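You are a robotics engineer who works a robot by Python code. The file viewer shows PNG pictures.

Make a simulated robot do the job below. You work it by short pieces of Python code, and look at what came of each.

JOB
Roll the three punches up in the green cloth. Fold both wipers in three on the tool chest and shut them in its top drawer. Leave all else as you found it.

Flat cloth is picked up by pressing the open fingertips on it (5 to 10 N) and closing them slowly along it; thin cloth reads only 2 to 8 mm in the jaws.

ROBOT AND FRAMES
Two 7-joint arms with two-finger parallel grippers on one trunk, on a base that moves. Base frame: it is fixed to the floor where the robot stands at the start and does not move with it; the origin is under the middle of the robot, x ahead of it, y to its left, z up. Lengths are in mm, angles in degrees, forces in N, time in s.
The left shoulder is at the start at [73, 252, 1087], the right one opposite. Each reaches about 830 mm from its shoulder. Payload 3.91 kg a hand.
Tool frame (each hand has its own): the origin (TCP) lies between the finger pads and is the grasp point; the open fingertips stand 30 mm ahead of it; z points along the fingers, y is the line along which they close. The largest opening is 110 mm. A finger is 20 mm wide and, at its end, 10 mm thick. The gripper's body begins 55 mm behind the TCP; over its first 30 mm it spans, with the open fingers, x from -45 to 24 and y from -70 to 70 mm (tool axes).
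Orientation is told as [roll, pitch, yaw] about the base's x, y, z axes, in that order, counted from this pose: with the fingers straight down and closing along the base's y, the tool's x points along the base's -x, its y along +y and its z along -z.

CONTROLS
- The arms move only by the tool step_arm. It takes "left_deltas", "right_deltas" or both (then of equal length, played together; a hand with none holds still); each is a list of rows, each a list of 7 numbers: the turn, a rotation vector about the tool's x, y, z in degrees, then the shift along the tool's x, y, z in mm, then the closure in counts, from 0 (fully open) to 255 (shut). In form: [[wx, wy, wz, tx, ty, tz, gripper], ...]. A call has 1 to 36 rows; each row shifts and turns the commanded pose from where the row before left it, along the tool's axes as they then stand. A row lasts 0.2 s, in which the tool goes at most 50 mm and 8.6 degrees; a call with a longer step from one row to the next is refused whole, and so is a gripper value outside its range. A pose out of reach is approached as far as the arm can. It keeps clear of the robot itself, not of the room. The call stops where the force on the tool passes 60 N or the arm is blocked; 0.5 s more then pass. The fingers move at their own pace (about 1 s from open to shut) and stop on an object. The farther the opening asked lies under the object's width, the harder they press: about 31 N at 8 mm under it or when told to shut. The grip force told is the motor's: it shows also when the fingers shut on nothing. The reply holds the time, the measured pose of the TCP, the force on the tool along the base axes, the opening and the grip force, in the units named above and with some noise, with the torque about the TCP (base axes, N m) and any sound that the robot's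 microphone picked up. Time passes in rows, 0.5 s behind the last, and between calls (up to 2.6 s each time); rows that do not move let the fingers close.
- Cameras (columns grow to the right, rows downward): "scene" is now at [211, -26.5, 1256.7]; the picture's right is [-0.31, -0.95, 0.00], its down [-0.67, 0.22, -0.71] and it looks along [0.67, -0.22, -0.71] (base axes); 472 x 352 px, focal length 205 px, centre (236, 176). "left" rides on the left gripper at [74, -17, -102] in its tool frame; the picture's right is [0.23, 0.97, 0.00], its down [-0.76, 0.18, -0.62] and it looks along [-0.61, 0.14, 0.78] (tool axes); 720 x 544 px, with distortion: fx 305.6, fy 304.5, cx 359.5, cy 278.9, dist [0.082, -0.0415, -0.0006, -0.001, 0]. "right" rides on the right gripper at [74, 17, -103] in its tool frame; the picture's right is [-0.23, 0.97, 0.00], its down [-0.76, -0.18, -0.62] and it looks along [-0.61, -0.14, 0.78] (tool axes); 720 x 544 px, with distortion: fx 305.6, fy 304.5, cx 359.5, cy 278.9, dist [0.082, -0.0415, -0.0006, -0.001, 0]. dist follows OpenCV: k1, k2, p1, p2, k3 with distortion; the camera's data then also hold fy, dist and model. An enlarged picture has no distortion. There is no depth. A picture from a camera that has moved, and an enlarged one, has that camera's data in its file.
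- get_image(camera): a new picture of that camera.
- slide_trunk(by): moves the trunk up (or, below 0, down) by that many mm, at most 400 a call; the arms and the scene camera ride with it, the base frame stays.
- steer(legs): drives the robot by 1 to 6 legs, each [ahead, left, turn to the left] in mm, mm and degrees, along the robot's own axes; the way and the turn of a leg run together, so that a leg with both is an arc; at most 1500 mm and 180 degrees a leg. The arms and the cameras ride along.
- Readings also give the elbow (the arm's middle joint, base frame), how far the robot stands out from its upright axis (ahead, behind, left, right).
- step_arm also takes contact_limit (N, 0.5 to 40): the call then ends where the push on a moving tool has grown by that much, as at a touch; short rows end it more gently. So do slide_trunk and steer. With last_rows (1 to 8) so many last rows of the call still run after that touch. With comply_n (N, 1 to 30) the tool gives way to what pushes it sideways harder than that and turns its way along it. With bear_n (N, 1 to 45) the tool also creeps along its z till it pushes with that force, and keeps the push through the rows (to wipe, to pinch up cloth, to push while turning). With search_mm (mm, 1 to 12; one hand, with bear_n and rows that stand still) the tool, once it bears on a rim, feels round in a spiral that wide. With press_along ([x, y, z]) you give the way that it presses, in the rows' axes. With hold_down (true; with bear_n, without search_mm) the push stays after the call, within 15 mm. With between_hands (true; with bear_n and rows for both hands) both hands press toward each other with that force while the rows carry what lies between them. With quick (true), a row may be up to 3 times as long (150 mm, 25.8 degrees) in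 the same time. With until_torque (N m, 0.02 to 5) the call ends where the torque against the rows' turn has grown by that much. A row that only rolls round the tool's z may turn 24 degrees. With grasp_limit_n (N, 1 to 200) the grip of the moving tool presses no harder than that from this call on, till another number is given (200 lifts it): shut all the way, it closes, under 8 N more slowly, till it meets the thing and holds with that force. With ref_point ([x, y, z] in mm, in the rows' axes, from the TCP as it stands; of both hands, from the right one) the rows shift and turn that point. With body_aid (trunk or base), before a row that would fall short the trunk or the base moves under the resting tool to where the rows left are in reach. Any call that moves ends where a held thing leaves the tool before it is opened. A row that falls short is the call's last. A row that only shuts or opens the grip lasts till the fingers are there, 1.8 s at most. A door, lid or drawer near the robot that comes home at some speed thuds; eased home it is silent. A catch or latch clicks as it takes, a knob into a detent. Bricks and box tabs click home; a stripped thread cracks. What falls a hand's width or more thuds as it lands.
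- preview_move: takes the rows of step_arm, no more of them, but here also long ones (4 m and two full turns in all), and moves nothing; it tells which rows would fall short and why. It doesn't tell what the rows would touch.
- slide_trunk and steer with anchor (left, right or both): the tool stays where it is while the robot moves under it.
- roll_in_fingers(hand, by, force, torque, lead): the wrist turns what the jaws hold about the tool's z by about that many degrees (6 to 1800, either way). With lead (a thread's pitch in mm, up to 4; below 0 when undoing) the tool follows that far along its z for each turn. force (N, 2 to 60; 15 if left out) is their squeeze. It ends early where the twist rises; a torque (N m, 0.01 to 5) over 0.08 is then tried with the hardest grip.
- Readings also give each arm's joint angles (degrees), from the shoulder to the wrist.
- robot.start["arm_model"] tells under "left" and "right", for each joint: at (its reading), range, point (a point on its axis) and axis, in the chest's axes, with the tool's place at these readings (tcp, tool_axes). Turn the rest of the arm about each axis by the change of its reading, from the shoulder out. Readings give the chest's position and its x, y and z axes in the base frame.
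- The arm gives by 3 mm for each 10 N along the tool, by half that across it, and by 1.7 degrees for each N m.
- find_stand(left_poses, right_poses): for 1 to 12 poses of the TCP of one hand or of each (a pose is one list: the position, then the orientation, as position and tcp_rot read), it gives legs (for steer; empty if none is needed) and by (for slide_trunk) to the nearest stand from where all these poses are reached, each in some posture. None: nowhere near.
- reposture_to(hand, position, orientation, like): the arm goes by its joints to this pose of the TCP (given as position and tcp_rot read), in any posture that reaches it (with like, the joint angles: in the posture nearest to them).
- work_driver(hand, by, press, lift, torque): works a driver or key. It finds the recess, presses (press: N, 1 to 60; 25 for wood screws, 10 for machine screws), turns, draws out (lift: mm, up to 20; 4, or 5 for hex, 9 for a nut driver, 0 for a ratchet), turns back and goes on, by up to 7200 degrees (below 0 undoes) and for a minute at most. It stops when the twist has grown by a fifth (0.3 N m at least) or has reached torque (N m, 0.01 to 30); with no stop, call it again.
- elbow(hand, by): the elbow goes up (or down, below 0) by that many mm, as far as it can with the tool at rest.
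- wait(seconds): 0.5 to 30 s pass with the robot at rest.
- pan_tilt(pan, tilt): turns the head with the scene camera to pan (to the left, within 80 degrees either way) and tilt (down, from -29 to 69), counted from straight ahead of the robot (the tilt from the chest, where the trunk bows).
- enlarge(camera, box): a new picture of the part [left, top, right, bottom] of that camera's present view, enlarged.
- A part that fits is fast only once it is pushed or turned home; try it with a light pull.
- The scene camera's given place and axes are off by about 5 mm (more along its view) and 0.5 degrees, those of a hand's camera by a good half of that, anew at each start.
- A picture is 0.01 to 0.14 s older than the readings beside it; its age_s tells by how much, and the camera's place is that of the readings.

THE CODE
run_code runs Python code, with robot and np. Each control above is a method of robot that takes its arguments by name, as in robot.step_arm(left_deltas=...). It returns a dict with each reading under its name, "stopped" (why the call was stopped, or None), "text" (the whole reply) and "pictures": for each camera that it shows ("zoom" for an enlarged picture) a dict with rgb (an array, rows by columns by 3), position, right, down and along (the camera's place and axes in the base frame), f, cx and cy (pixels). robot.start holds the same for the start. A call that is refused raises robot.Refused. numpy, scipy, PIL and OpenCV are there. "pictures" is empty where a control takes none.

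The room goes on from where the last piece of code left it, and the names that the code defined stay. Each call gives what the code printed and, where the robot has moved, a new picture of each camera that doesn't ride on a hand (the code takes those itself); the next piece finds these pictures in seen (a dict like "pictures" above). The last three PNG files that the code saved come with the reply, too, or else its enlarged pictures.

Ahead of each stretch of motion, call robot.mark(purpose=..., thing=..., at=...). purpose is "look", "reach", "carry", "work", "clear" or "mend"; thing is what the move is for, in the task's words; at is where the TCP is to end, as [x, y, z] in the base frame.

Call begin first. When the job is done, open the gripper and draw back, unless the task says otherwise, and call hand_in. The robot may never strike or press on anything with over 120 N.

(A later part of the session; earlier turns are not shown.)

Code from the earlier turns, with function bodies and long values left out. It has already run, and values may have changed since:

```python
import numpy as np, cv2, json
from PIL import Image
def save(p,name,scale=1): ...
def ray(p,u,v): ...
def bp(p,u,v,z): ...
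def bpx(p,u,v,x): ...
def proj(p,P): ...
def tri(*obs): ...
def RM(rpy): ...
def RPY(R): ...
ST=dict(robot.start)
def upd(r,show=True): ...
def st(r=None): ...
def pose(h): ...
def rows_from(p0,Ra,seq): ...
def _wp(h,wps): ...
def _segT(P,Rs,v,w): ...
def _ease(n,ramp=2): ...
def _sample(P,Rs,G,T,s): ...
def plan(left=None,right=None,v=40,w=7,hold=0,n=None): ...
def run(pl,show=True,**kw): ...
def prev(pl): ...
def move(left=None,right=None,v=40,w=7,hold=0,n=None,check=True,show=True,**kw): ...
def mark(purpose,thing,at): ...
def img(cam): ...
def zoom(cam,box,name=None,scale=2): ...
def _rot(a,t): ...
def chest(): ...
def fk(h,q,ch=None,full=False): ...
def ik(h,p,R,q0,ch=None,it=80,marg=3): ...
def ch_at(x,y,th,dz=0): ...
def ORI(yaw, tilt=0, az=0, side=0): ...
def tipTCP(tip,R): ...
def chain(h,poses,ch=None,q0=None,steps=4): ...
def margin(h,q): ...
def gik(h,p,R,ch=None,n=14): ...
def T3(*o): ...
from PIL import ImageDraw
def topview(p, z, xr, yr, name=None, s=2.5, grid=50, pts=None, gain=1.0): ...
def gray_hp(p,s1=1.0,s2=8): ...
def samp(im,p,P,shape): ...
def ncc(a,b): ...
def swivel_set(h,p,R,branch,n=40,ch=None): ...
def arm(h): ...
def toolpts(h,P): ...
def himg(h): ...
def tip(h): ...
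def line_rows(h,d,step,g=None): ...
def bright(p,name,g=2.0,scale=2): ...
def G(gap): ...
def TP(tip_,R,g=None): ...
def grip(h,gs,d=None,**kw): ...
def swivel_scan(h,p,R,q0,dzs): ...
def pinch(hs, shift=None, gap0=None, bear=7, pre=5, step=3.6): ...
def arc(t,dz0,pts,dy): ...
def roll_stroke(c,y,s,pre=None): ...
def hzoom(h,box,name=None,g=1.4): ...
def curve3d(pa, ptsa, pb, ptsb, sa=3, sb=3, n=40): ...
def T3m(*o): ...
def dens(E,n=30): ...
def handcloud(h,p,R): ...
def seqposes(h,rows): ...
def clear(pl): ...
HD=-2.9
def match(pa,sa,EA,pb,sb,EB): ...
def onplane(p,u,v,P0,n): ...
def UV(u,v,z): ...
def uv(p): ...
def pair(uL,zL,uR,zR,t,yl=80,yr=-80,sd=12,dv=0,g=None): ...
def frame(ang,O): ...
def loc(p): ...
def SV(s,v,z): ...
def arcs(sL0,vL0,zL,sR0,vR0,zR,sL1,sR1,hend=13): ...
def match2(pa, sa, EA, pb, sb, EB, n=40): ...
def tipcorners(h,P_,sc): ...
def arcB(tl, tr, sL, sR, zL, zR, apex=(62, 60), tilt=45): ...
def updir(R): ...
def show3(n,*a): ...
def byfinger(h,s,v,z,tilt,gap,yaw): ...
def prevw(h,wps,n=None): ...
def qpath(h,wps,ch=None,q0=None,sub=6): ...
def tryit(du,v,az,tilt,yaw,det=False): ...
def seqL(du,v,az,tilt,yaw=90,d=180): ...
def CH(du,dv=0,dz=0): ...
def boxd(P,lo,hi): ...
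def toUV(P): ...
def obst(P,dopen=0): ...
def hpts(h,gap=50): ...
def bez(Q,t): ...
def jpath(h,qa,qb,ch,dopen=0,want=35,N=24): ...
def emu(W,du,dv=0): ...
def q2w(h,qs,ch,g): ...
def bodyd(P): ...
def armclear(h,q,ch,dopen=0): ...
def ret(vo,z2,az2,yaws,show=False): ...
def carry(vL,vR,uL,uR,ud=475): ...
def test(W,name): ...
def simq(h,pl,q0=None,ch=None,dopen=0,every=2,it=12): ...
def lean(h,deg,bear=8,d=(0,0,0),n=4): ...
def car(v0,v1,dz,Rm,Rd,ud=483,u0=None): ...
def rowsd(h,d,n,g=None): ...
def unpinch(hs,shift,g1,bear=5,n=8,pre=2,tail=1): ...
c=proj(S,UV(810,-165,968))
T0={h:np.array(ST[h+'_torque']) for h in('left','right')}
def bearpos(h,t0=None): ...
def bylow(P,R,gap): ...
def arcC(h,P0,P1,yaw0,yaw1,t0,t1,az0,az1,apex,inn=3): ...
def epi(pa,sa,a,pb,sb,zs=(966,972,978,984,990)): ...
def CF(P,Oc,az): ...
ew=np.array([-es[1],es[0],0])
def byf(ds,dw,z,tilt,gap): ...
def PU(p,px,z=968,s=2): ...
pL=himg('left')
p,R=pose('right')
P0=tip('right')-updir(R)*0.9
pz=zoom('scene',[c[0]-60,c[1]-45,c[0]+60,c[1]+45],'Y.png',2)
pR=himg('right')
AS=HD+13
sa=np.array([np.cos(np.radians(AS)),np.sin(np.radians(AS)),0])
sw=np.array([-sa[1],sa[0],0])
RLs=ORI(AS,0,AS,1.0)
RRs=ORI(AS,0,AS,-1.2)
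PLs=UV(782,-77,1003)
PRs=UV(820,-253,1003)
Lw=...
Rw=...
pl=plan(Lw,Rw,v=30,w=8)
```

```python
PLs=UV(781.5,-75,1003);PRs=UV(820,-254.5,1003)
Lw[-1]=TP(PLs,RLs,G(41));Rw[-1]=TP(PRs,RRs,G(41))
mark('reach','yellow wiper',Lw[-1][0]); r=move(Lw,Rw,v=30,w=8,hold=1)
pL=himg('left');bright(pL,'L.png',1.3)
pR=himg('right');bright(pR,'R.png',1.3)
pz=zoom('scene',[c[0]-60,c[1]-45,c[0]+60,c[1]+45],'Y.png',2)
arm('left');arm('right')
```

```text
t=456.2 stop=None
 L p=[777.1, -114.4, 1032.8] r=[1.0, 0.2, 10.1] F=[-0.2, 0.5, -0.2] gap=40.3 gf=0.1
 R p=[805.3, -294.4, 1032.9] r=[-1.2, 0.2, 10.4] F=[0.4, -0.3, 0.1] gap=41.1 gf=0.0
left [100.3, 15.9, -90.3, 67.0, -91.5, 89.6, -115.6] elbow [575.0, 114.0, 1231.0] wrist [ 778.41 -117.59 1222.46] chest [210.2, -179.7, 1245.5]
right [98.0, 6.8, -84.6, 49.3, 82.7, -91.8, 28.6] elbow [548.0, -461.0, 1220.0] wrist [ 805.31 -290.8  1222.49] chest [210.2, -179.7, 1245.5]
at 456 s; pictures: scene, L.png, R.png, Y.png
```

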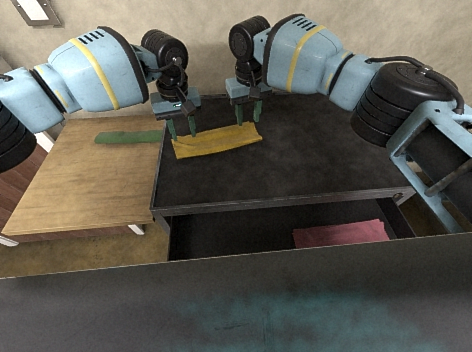

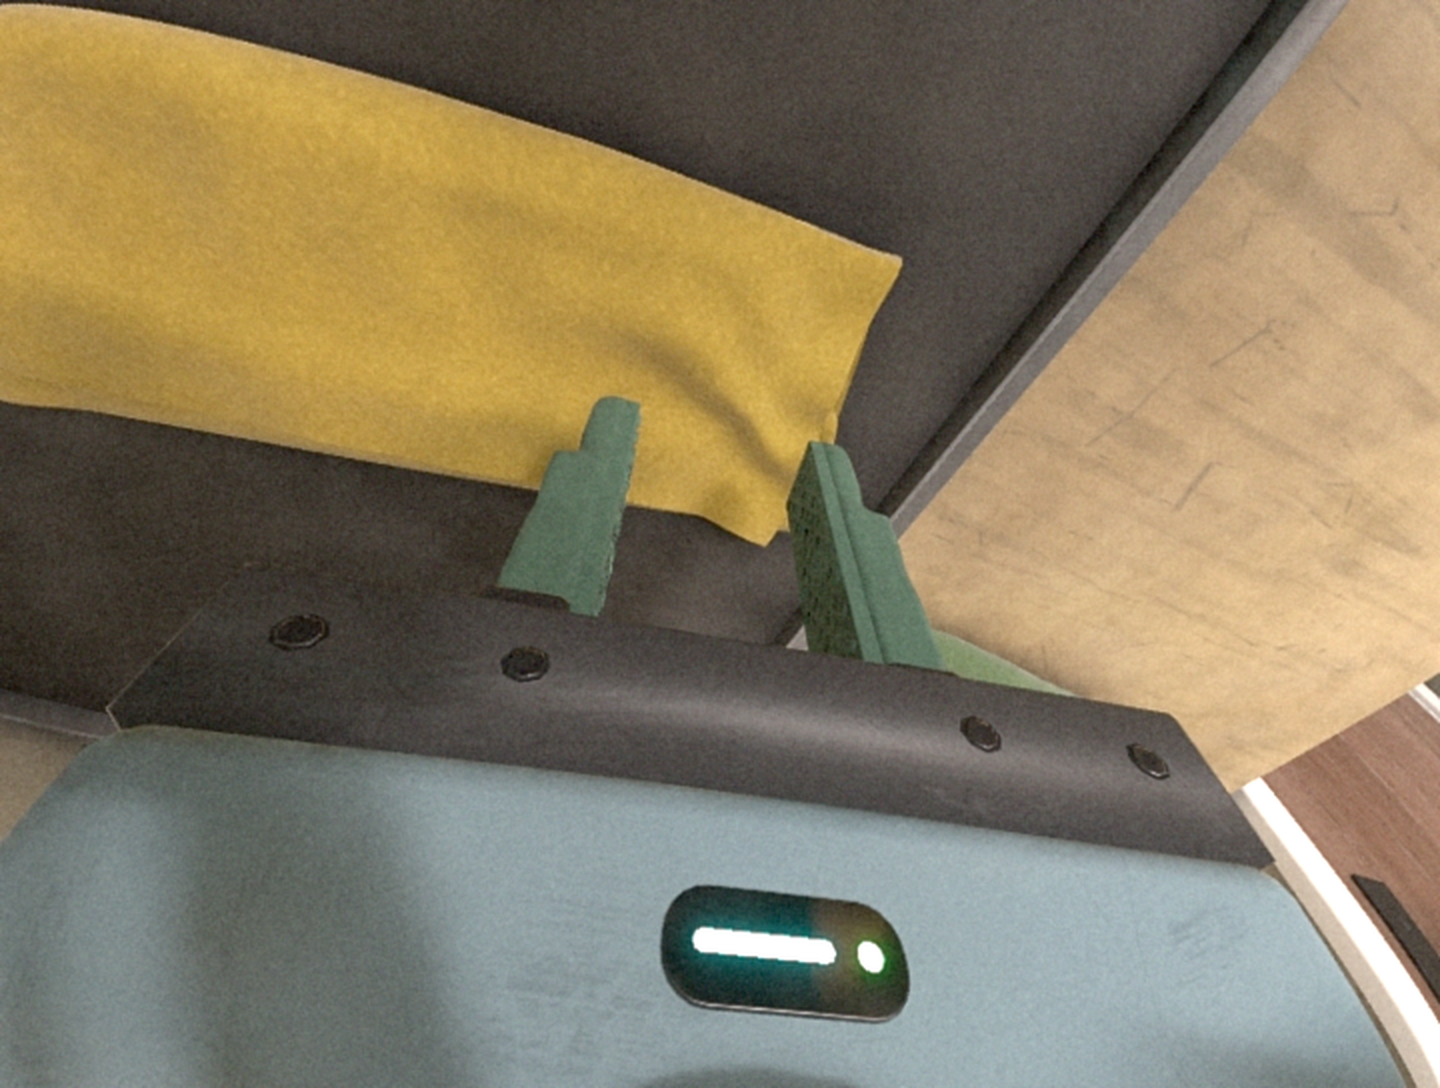

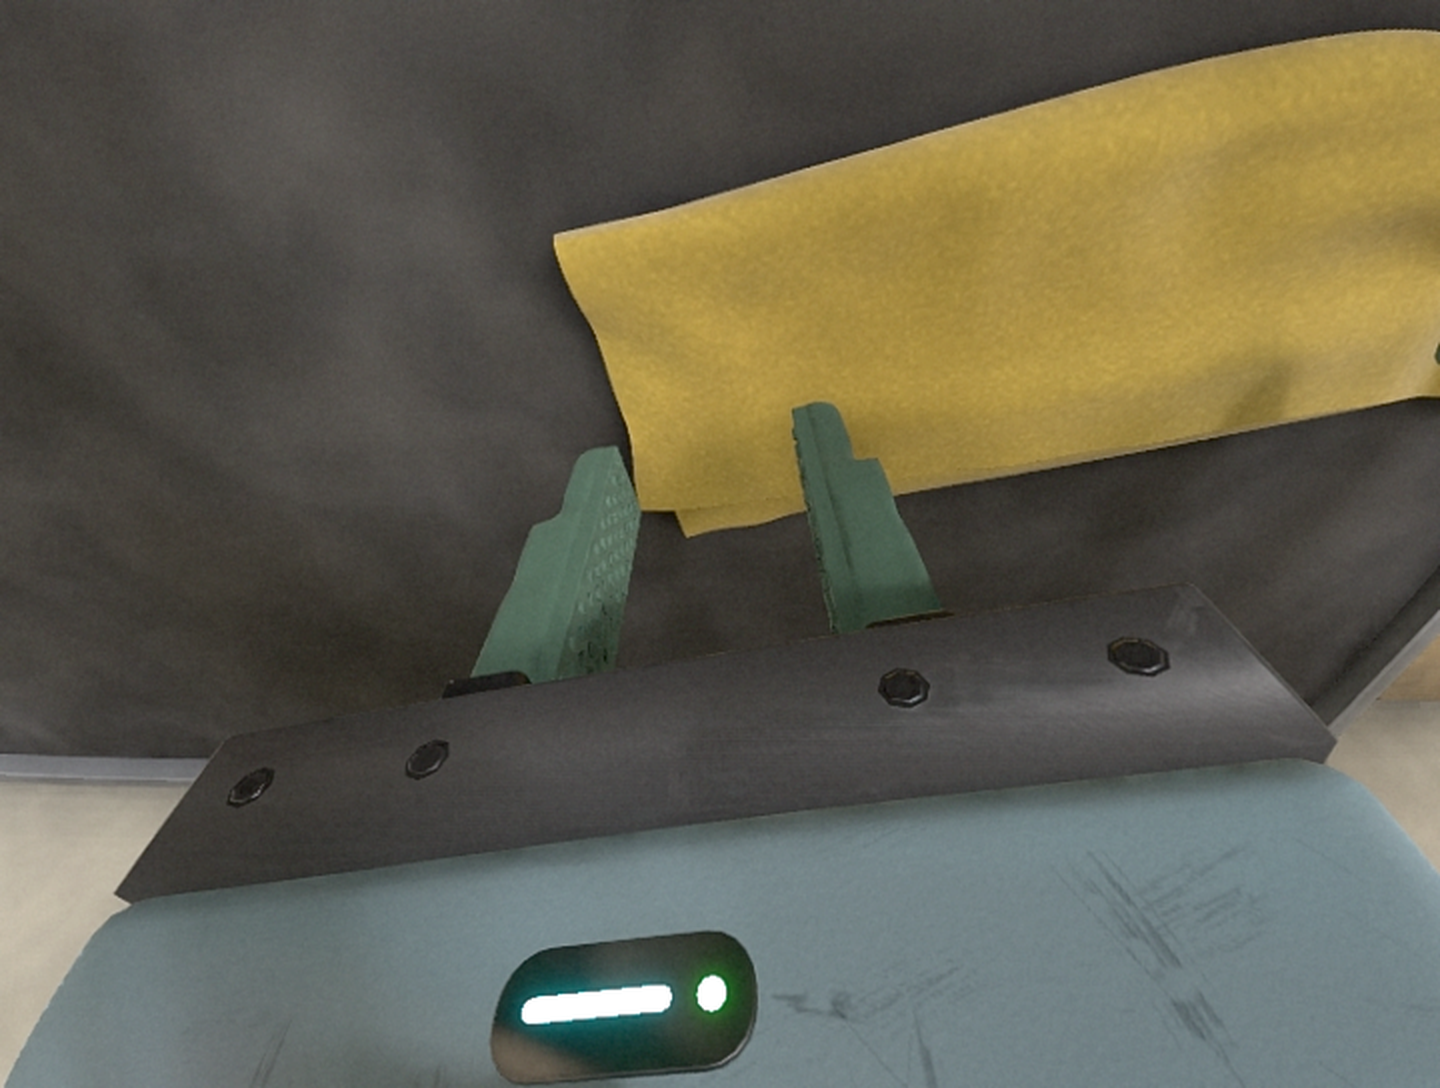

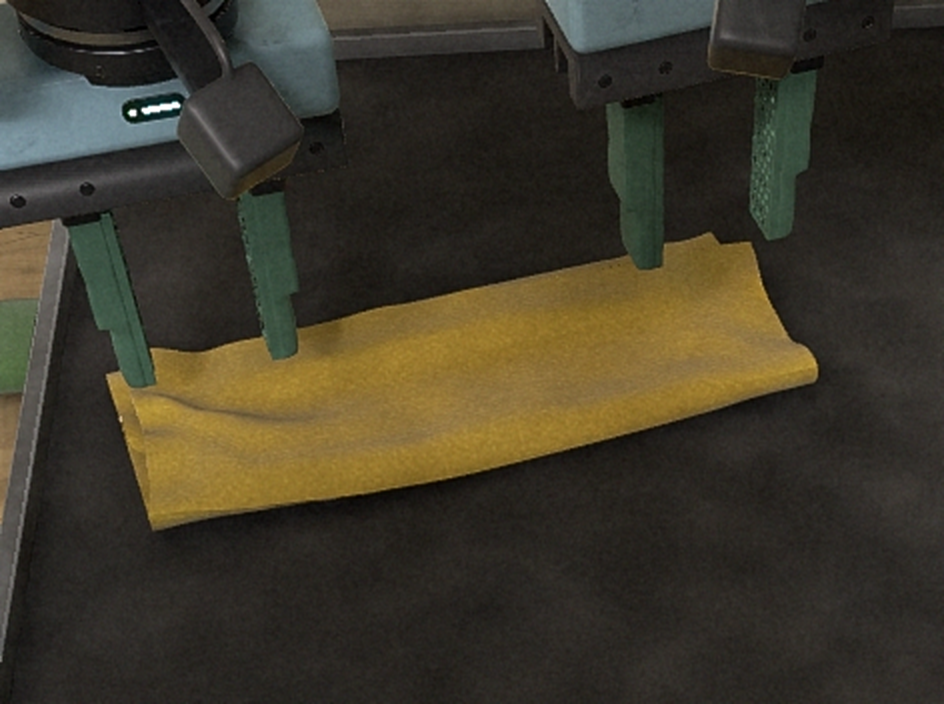

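```python
for h in('left','right'): T0[h]=np.array(ST[h+'_torque'],float)
def rel(h,p,px,z,s=2):
    P=bp(p,px[0]/s,px[1]/s,z);t=tip(h);R=pose(h)[1]
    t=t+R[:,2]*(z-t[2])/R[2,2]
    return np.round([(P-t)@sa,(P-t)@sw],1)
print('left')
for n,px,z in [('near',(901,260),968),('e1',(868,325),967),('e2',(848,385),968),('e3',(835,420),970),('flapc',(766,546),975),('far',(640,507),968),('near2',(650,160),972)]: print(n,rel('left',pL,px,z))
print('right')
for n,px,z in [('near',(554,236),970),('e1',(594,330),965),('e2',(615,390),965),('e3',(631,440),965),('flapc',(638,510),966),('farc',(688,537),963),('far',(900,496),964),('near2',(800,170),970)]: print(n,rel('right',pR,px,z))
def draw(h,p,dA,dW,z,name,gap=41):
    I=Image.fromarray(np.clip(p['rgb']*1.3,0,255).astype(np.uint8)).resize((1440,1088));d=ImageDraw.Draw(I)
    t=tip(h).copy();t[2]=z;t=t+dA*sa+dW*sw
    for s in(-1,1):
        Q=np.array([t+a*sa+s*(gap/2+b)*sw for a,b in[(-10,0),(10,0),(10,10),(-10,10),(-10,0)]])
        d.line([tuple(x) for x in proj(p,Q)*2],fill=(0,255,255),width=2)
    I.crop((420,100,1020,650)).resize((1200,1100)).save(name)
draw('left',pL,0,0,968,'L.png');draw('right',pR,0,0,964,'R.png')
```

```text
left
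near [-45.3  36.4]
e1 [-28.5  34.7]
e2 [-12.   35.3]
e3 [-1.9 34.8]
flapc [43.8 26.6]
far [ 42.2 -16.4]
near2 [-52.2 -27.6]
right
near [-50.  -28.1]
e1 [-25.8 -27.5]
e2 [ -8.3 -27.3]
e3 [  8.  -27.6]
flapc [ 32.9 -32.9]
farc [ 49.4 -19.8]
far [46.8 52.6]
near2 [-50.4  31.4]
at 456 s; pictures: L.png, R.png
```

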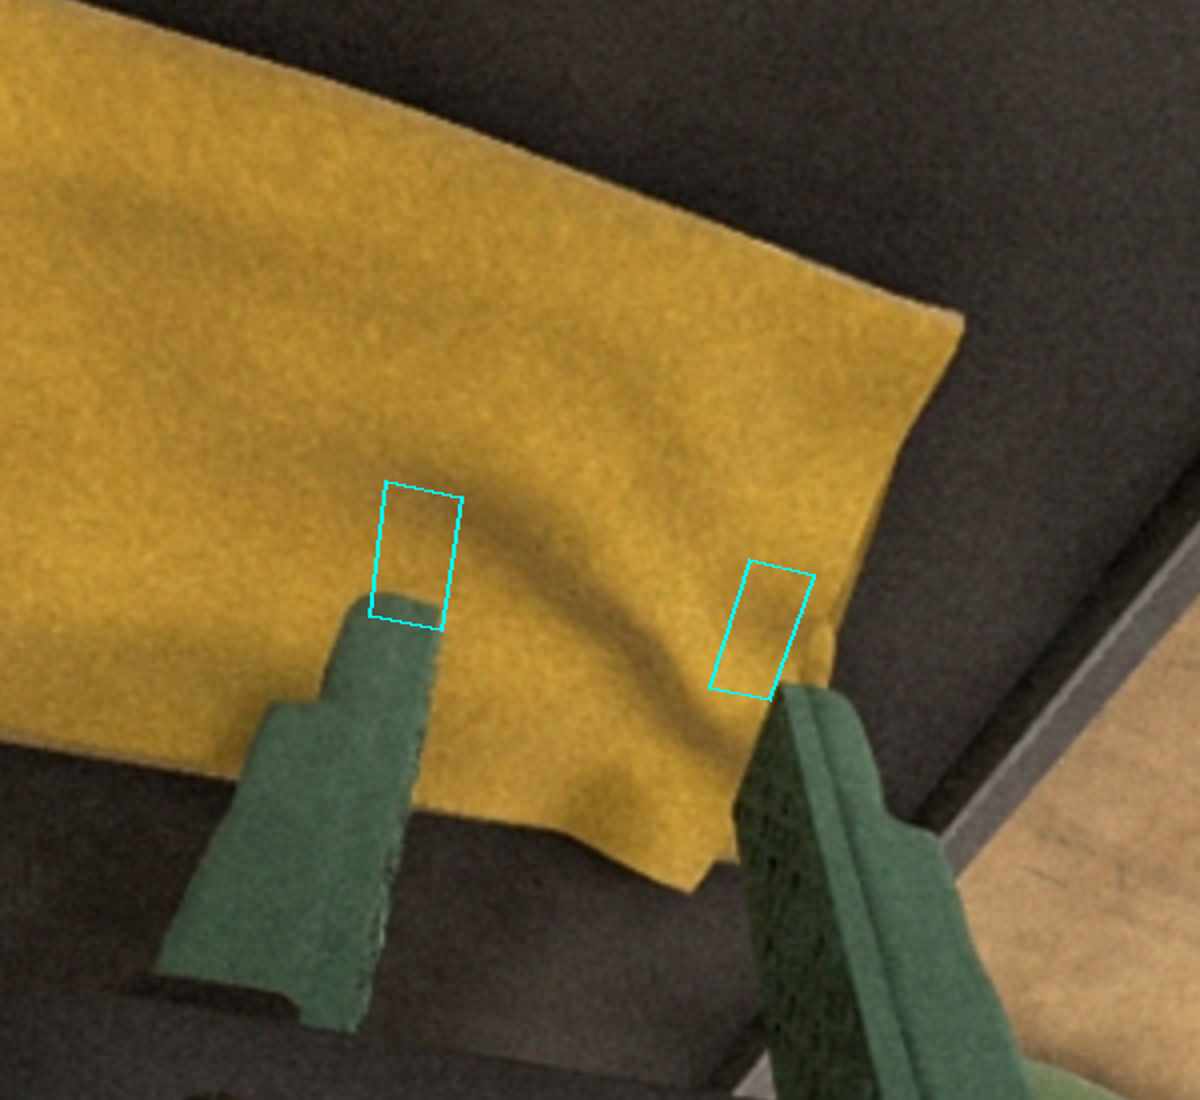

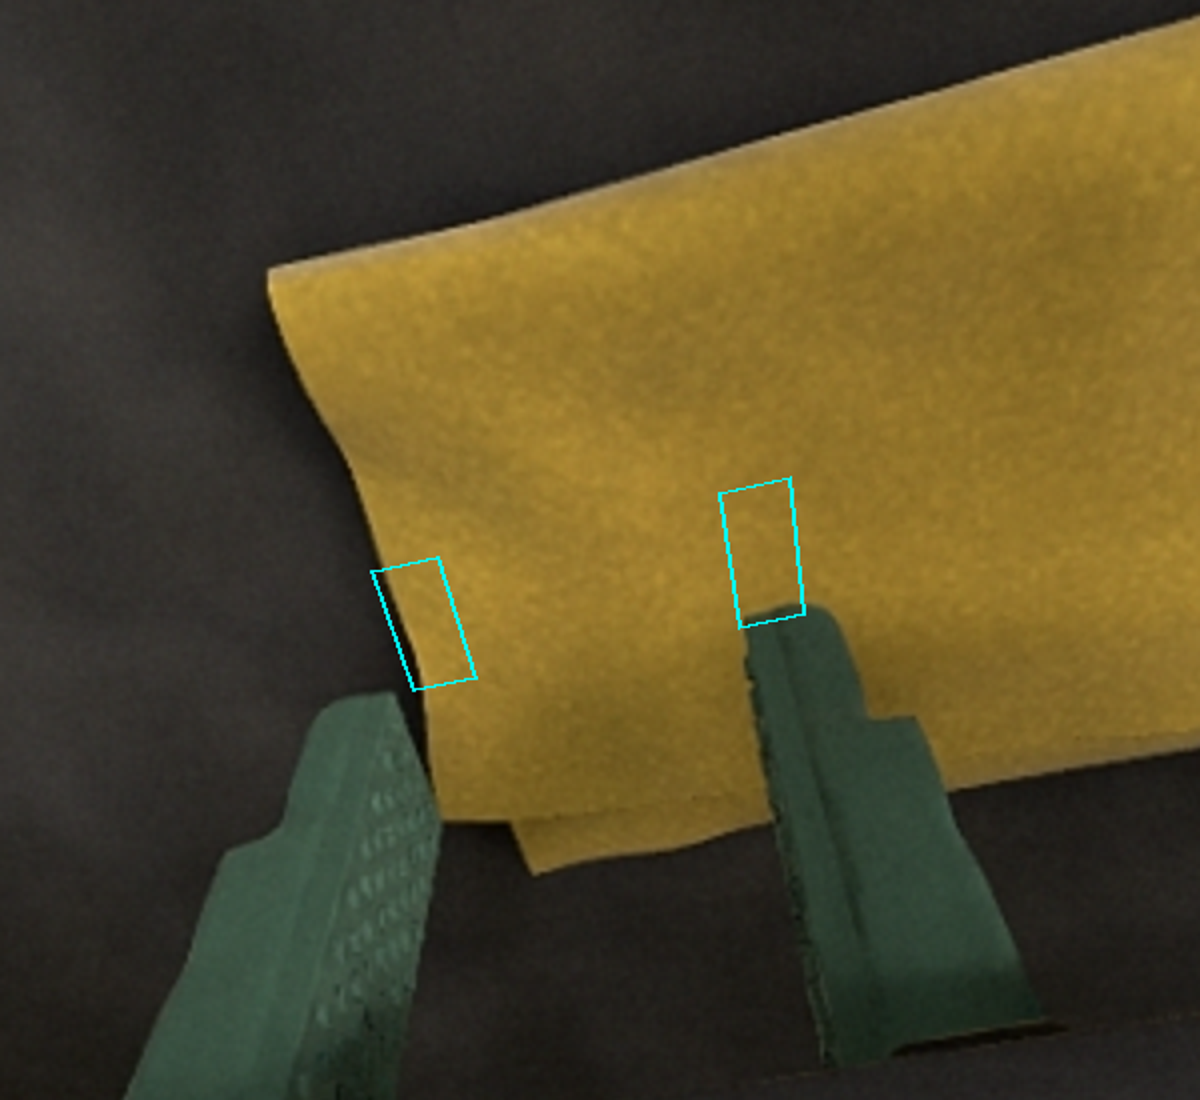

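```python
tl=tip('left')+2*sa+1.5*sw;tl[2]=971
tr=tip('right')-1*sa+6*sw;tr[2]=966
print(np.linalg.norm(tl-tr))
mark('reach','yellow wiper',tipTCP(tl,RLs))
r=move([TP(tl+[0,0,14],RLs),TP(tl,RLs)],[TP(tr+[0,0,16],RRs),TP(tr,RRs)],v=10)
r=robot.step_arm(left_deltas=rowsd('left',[0,0,0],5),right_deltas=rowsd('right',[0,0,0],5),bear_n=9);upd(r)
print(bearpos('left'),bearpos('right'));print(uv(tip('left')),uv(tip('right')))
a=hzoom('left',[270,130,490,300],'L.png',1.3);b=hzoom('right',[230,130,450,300],'R.png',1.3)
```

```text
179.00738482501117
t=458.1 stop=None
 L p=[778.3, -113.1, 1001.5] r=[0.9, -0.2, 10.1] F=[0.0, 0.5, 0.1] gap=40.3 gf=0.0
 R p=[803.1, -288.9, 995.8] r=[-1.3, -0.3, 9.9] F=[0.1, 0.0, 0.2] gap=40.0 gf=0.1
t=459.3 stop=None
 L p=[778.2, -113.3, 997.9] r=[0.9, -0.3, 10.2] F=[0.4, 2.0, 11.5] gap=40.3 gf=0.1
 R p=[802.9, -289.0, 991.7] r=[-1.1, -0.6, 9.8] F=[1.2, -1.4, 11.5] gap=39.8 gf=0.1
(array([ 0.4,  2. , 11.5]), array([0.05, 0.03, 0.01]), -1.1) (array([ 1.2, -1.4, 11.5]), array([ 0.06, -0.02,  0.  ]), 8.8)
[783.  -73.3 967.9] [ 816.9 -248.5  961.7]
at 459 s; pictures: scene, L.png, R.png
```

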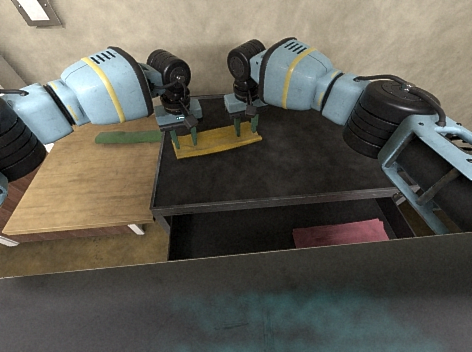

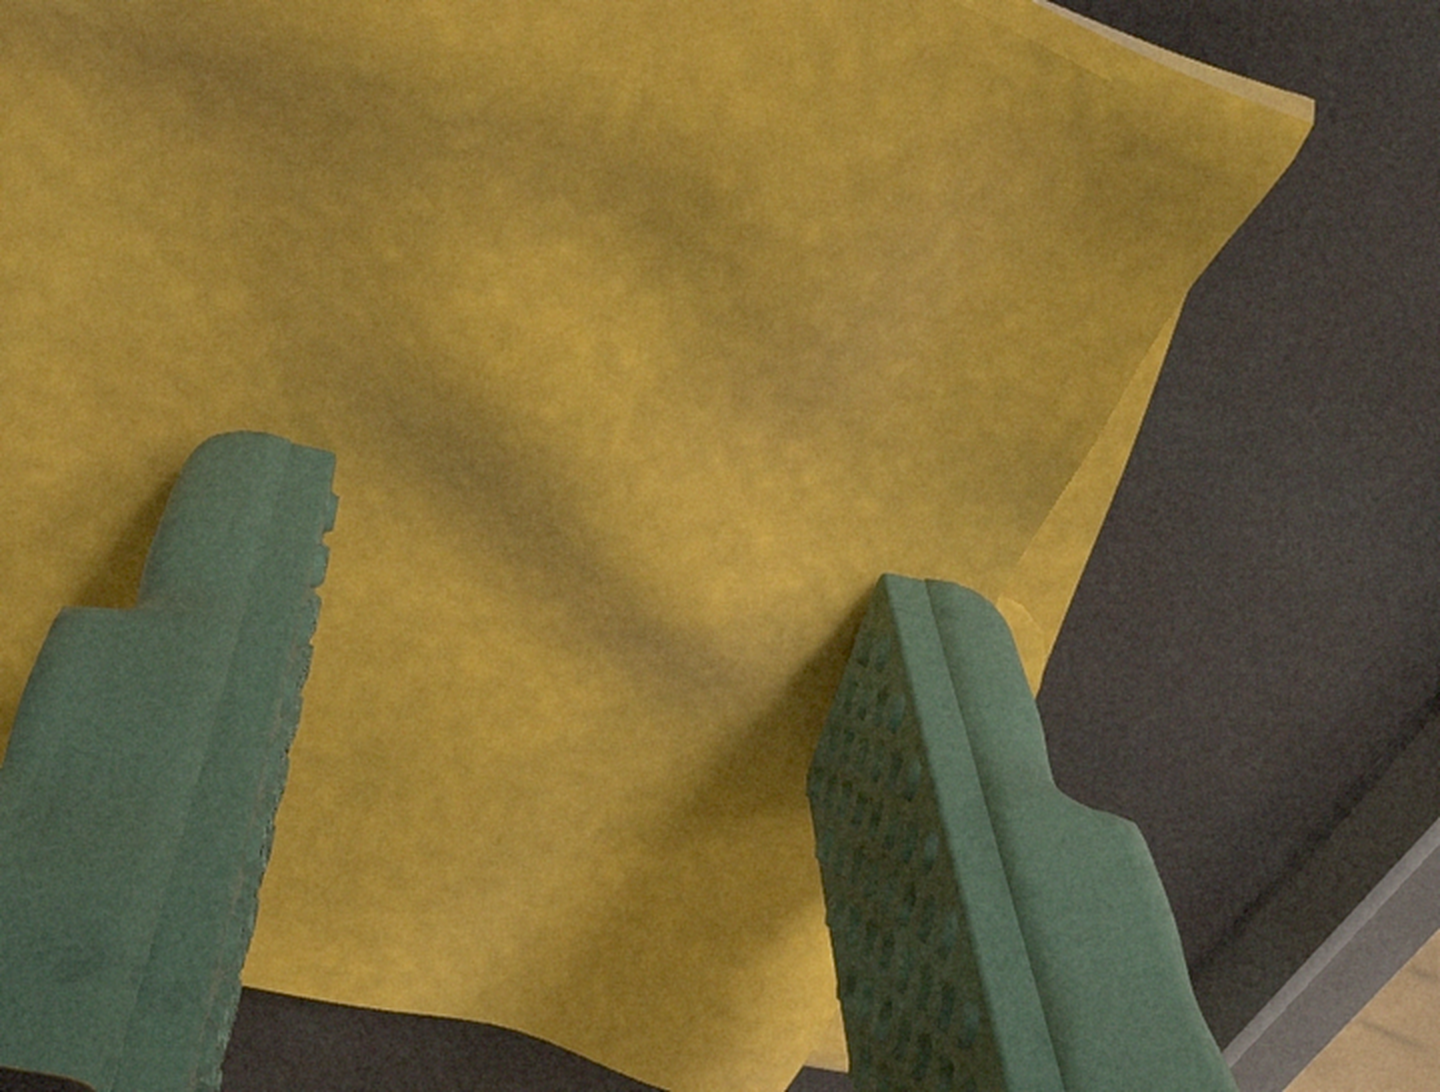

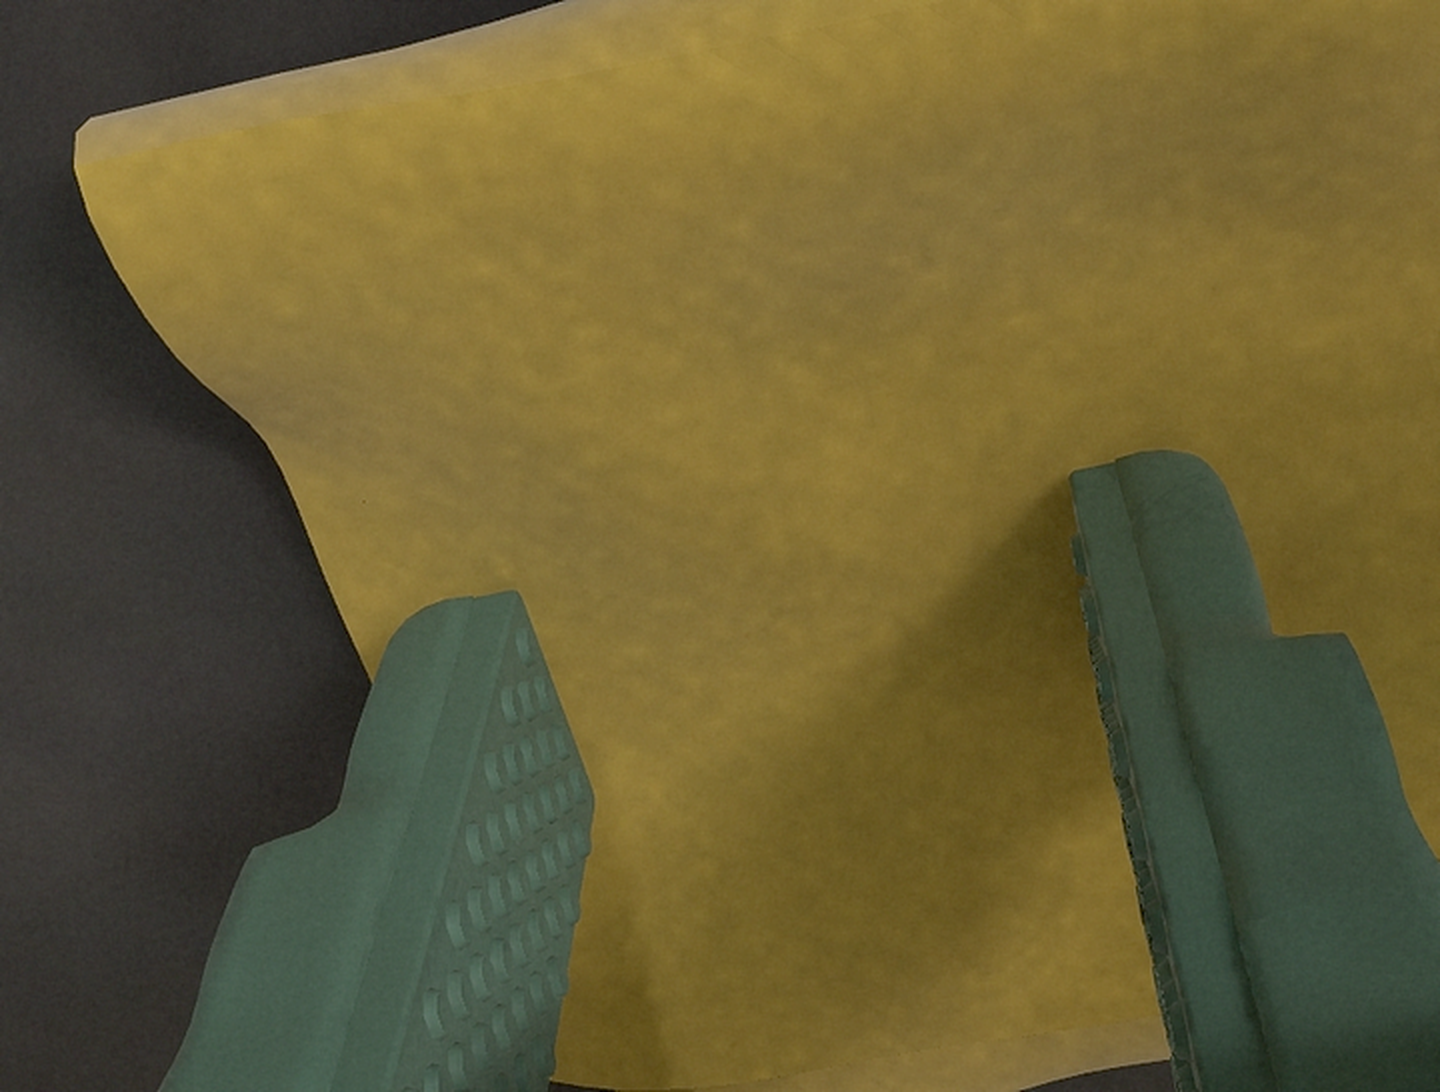

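```python
mark('work','yellow wiper',pose('left')[0]-13*sw)
r=pinch(['left','right'],shift={'left':-13*sw,'right':13*sw},pre=1,bear=9,step=3.0)
print(uv(tip('left')),uv(tip('right')),np.linalg.norm(tip('left')-tip('right')))
a=hzoom('left',[270,130,490,300],'L.png',1.3);b=hzoom('right',[230,130,450,300],'R.png',1.3)
pz=zoom('scene',[c[0]-60,c[1]-45,c[0]+60,c[1]+45],'Y.png',2)
```

```text
t=464.9 stop=None
 L p=[780.2, -126.0, 998.1] r=[0.9, -0.2, 10.3] F=[0.1, 1.1, 8.8] gap=8.6 gf=26.6
 R p=[801.3, -276.3, 991.8] r=[-1.4, -0.3, 10.0] F=[0.2, -0.6, 8.7] gap=3.4 gf=14.1
[785.6 -85.9 968.1] [ 814.6 -236.1  961.8] 153.1053872278132
at 465 s; pictures: scene, L.png, R.png, Y.png
```

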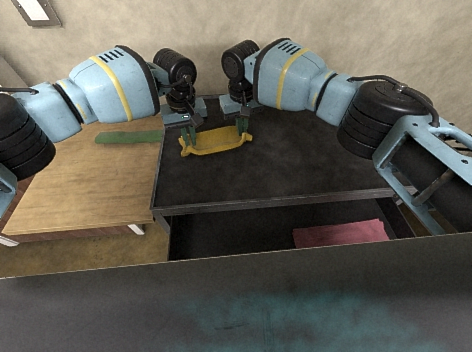

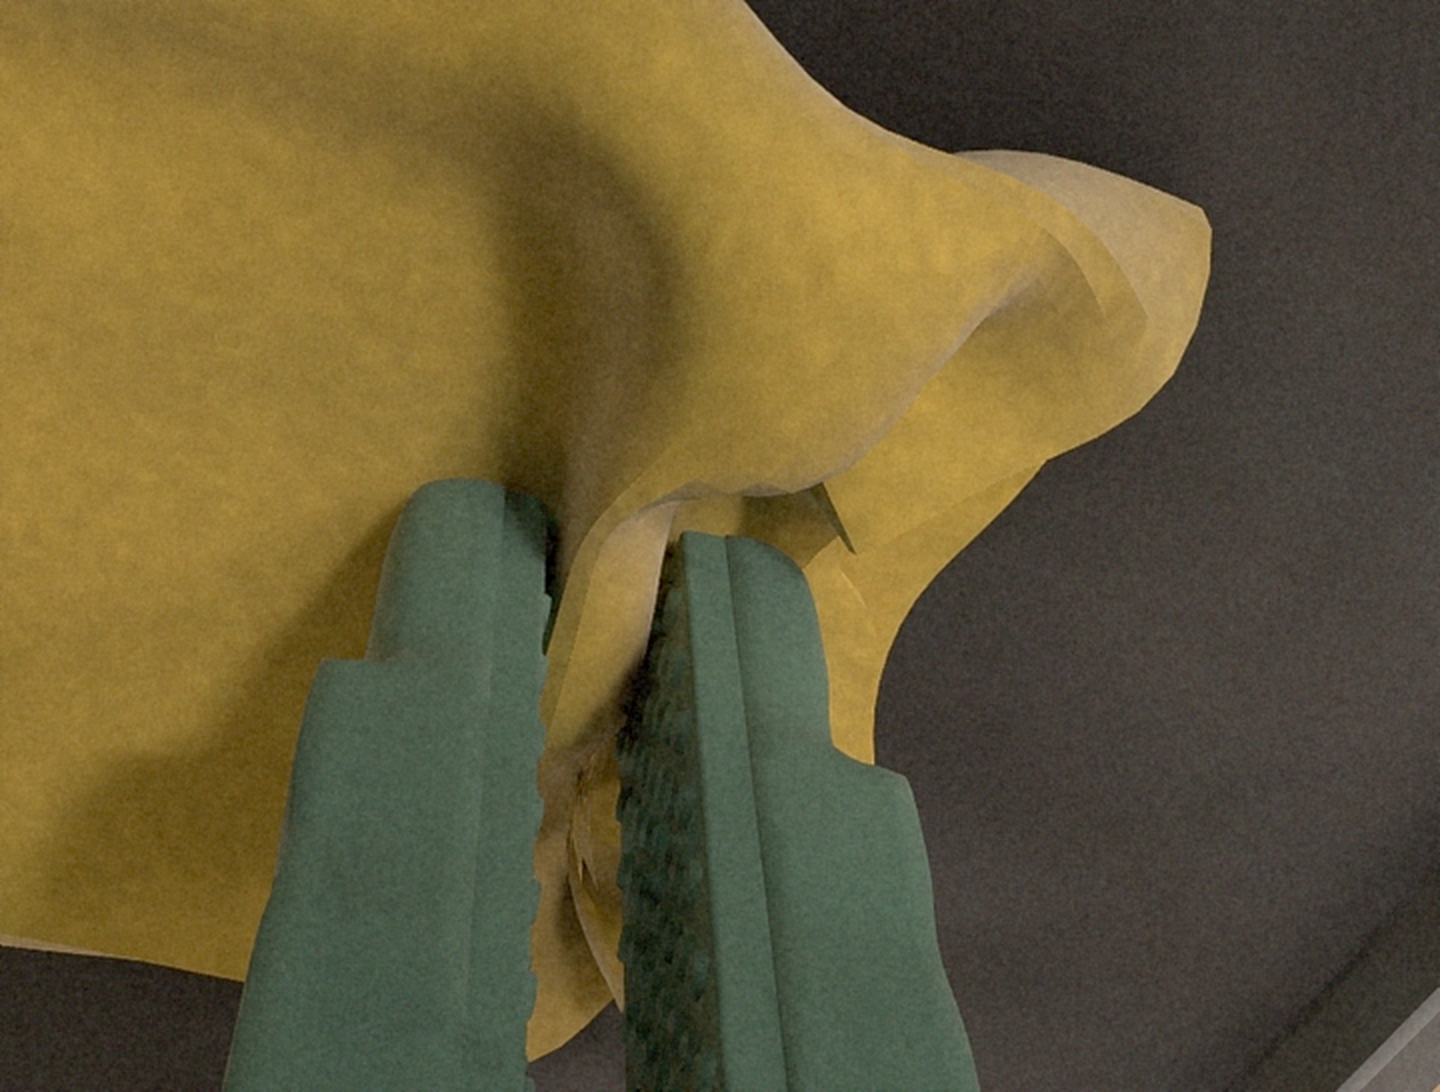

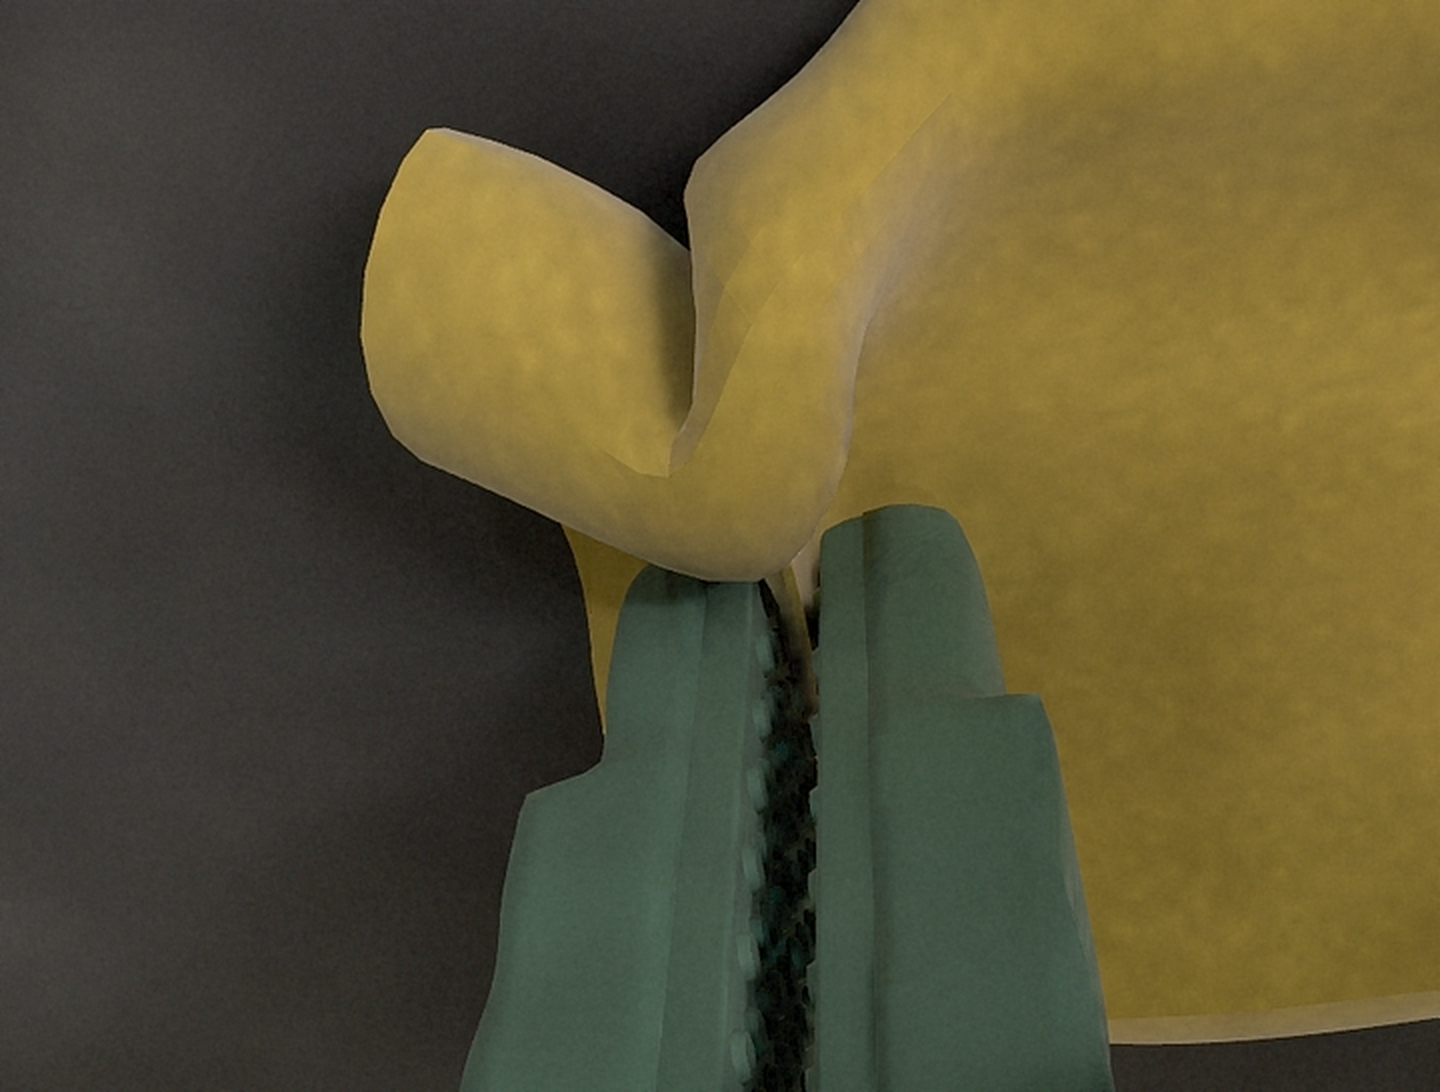

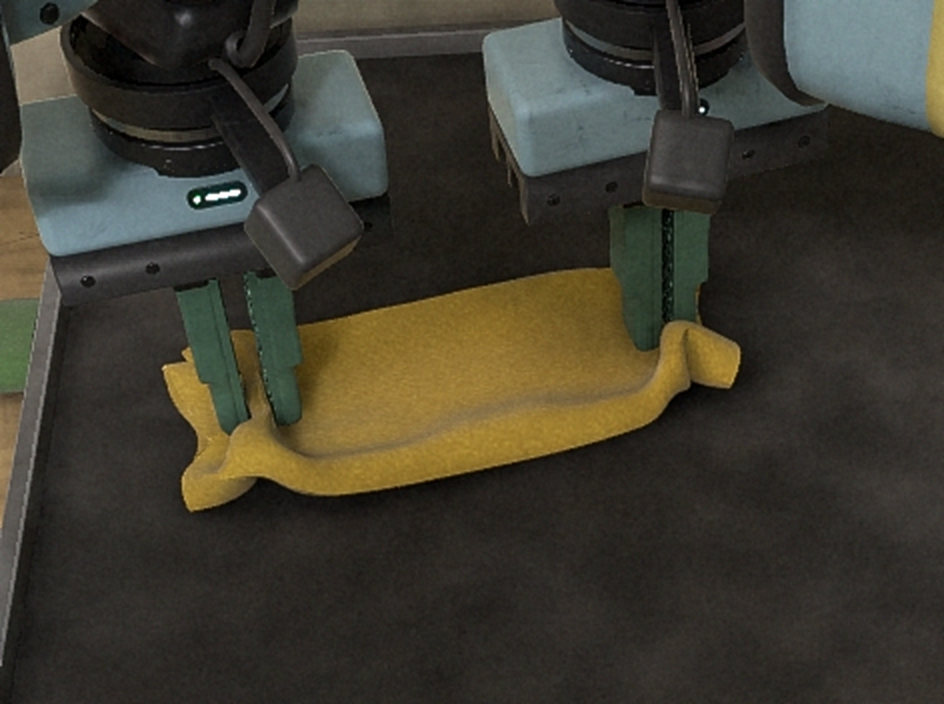

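```python
tl=tip('left');tr=tip('right')
RLc=ORI(AS,0,AS,-2.5);RRc=ORI(AS,0,AS,2.3)
Lw=[TP(tl-1.5*sw+[0,0,12],ORI(AS,0,AS,-0.5)),TP(tl-3*sw+[0,0,42]-4*sa,RLc)]
Rw=[TP(tr+1.5*sw+[0,0,13],ORI(AS,0,AS,0.3)),TP(tr+3*sw+[0,0,43]-4*sa,RRc)]
pl=plan(Lw,Rw,v=8);print(prev(pl));clear(pl)
mark('carry','yellow wiper',Lw[-1][0]);r=move(Lw,Rw,v=8)
pL=himg('left');bright(pL,'L.png',1.3)
pR=himg('right');bright(pR,'R.png',1.3)
pz=zoom('scene',[c[0]-60,c[1]-55,c[0]+60,c[1]+35],'Y.png',2)
```

```text
every row is in reach
clear [9, 11, 12, 13, 14, 14, 15, 15]
span [152, 151, 150, 149, 148, 148, 147, 147]
t=467.5 stop=None
 L p=[777.1, -127.4, 1033.8] r=[-2.4, 0.3, 9.7] F=[-0.3, 0.1, -0.1] gap=8.1 gf=24.6
 R p=[797.9, -275.7, 1030.0] r=[2.1, 0.1, 9.9] F=[0.2, 0.2, 0.0] gap=3.1 gf=13.9
at 468 s; pictures: scene, L.png, R.png, Y.png
```

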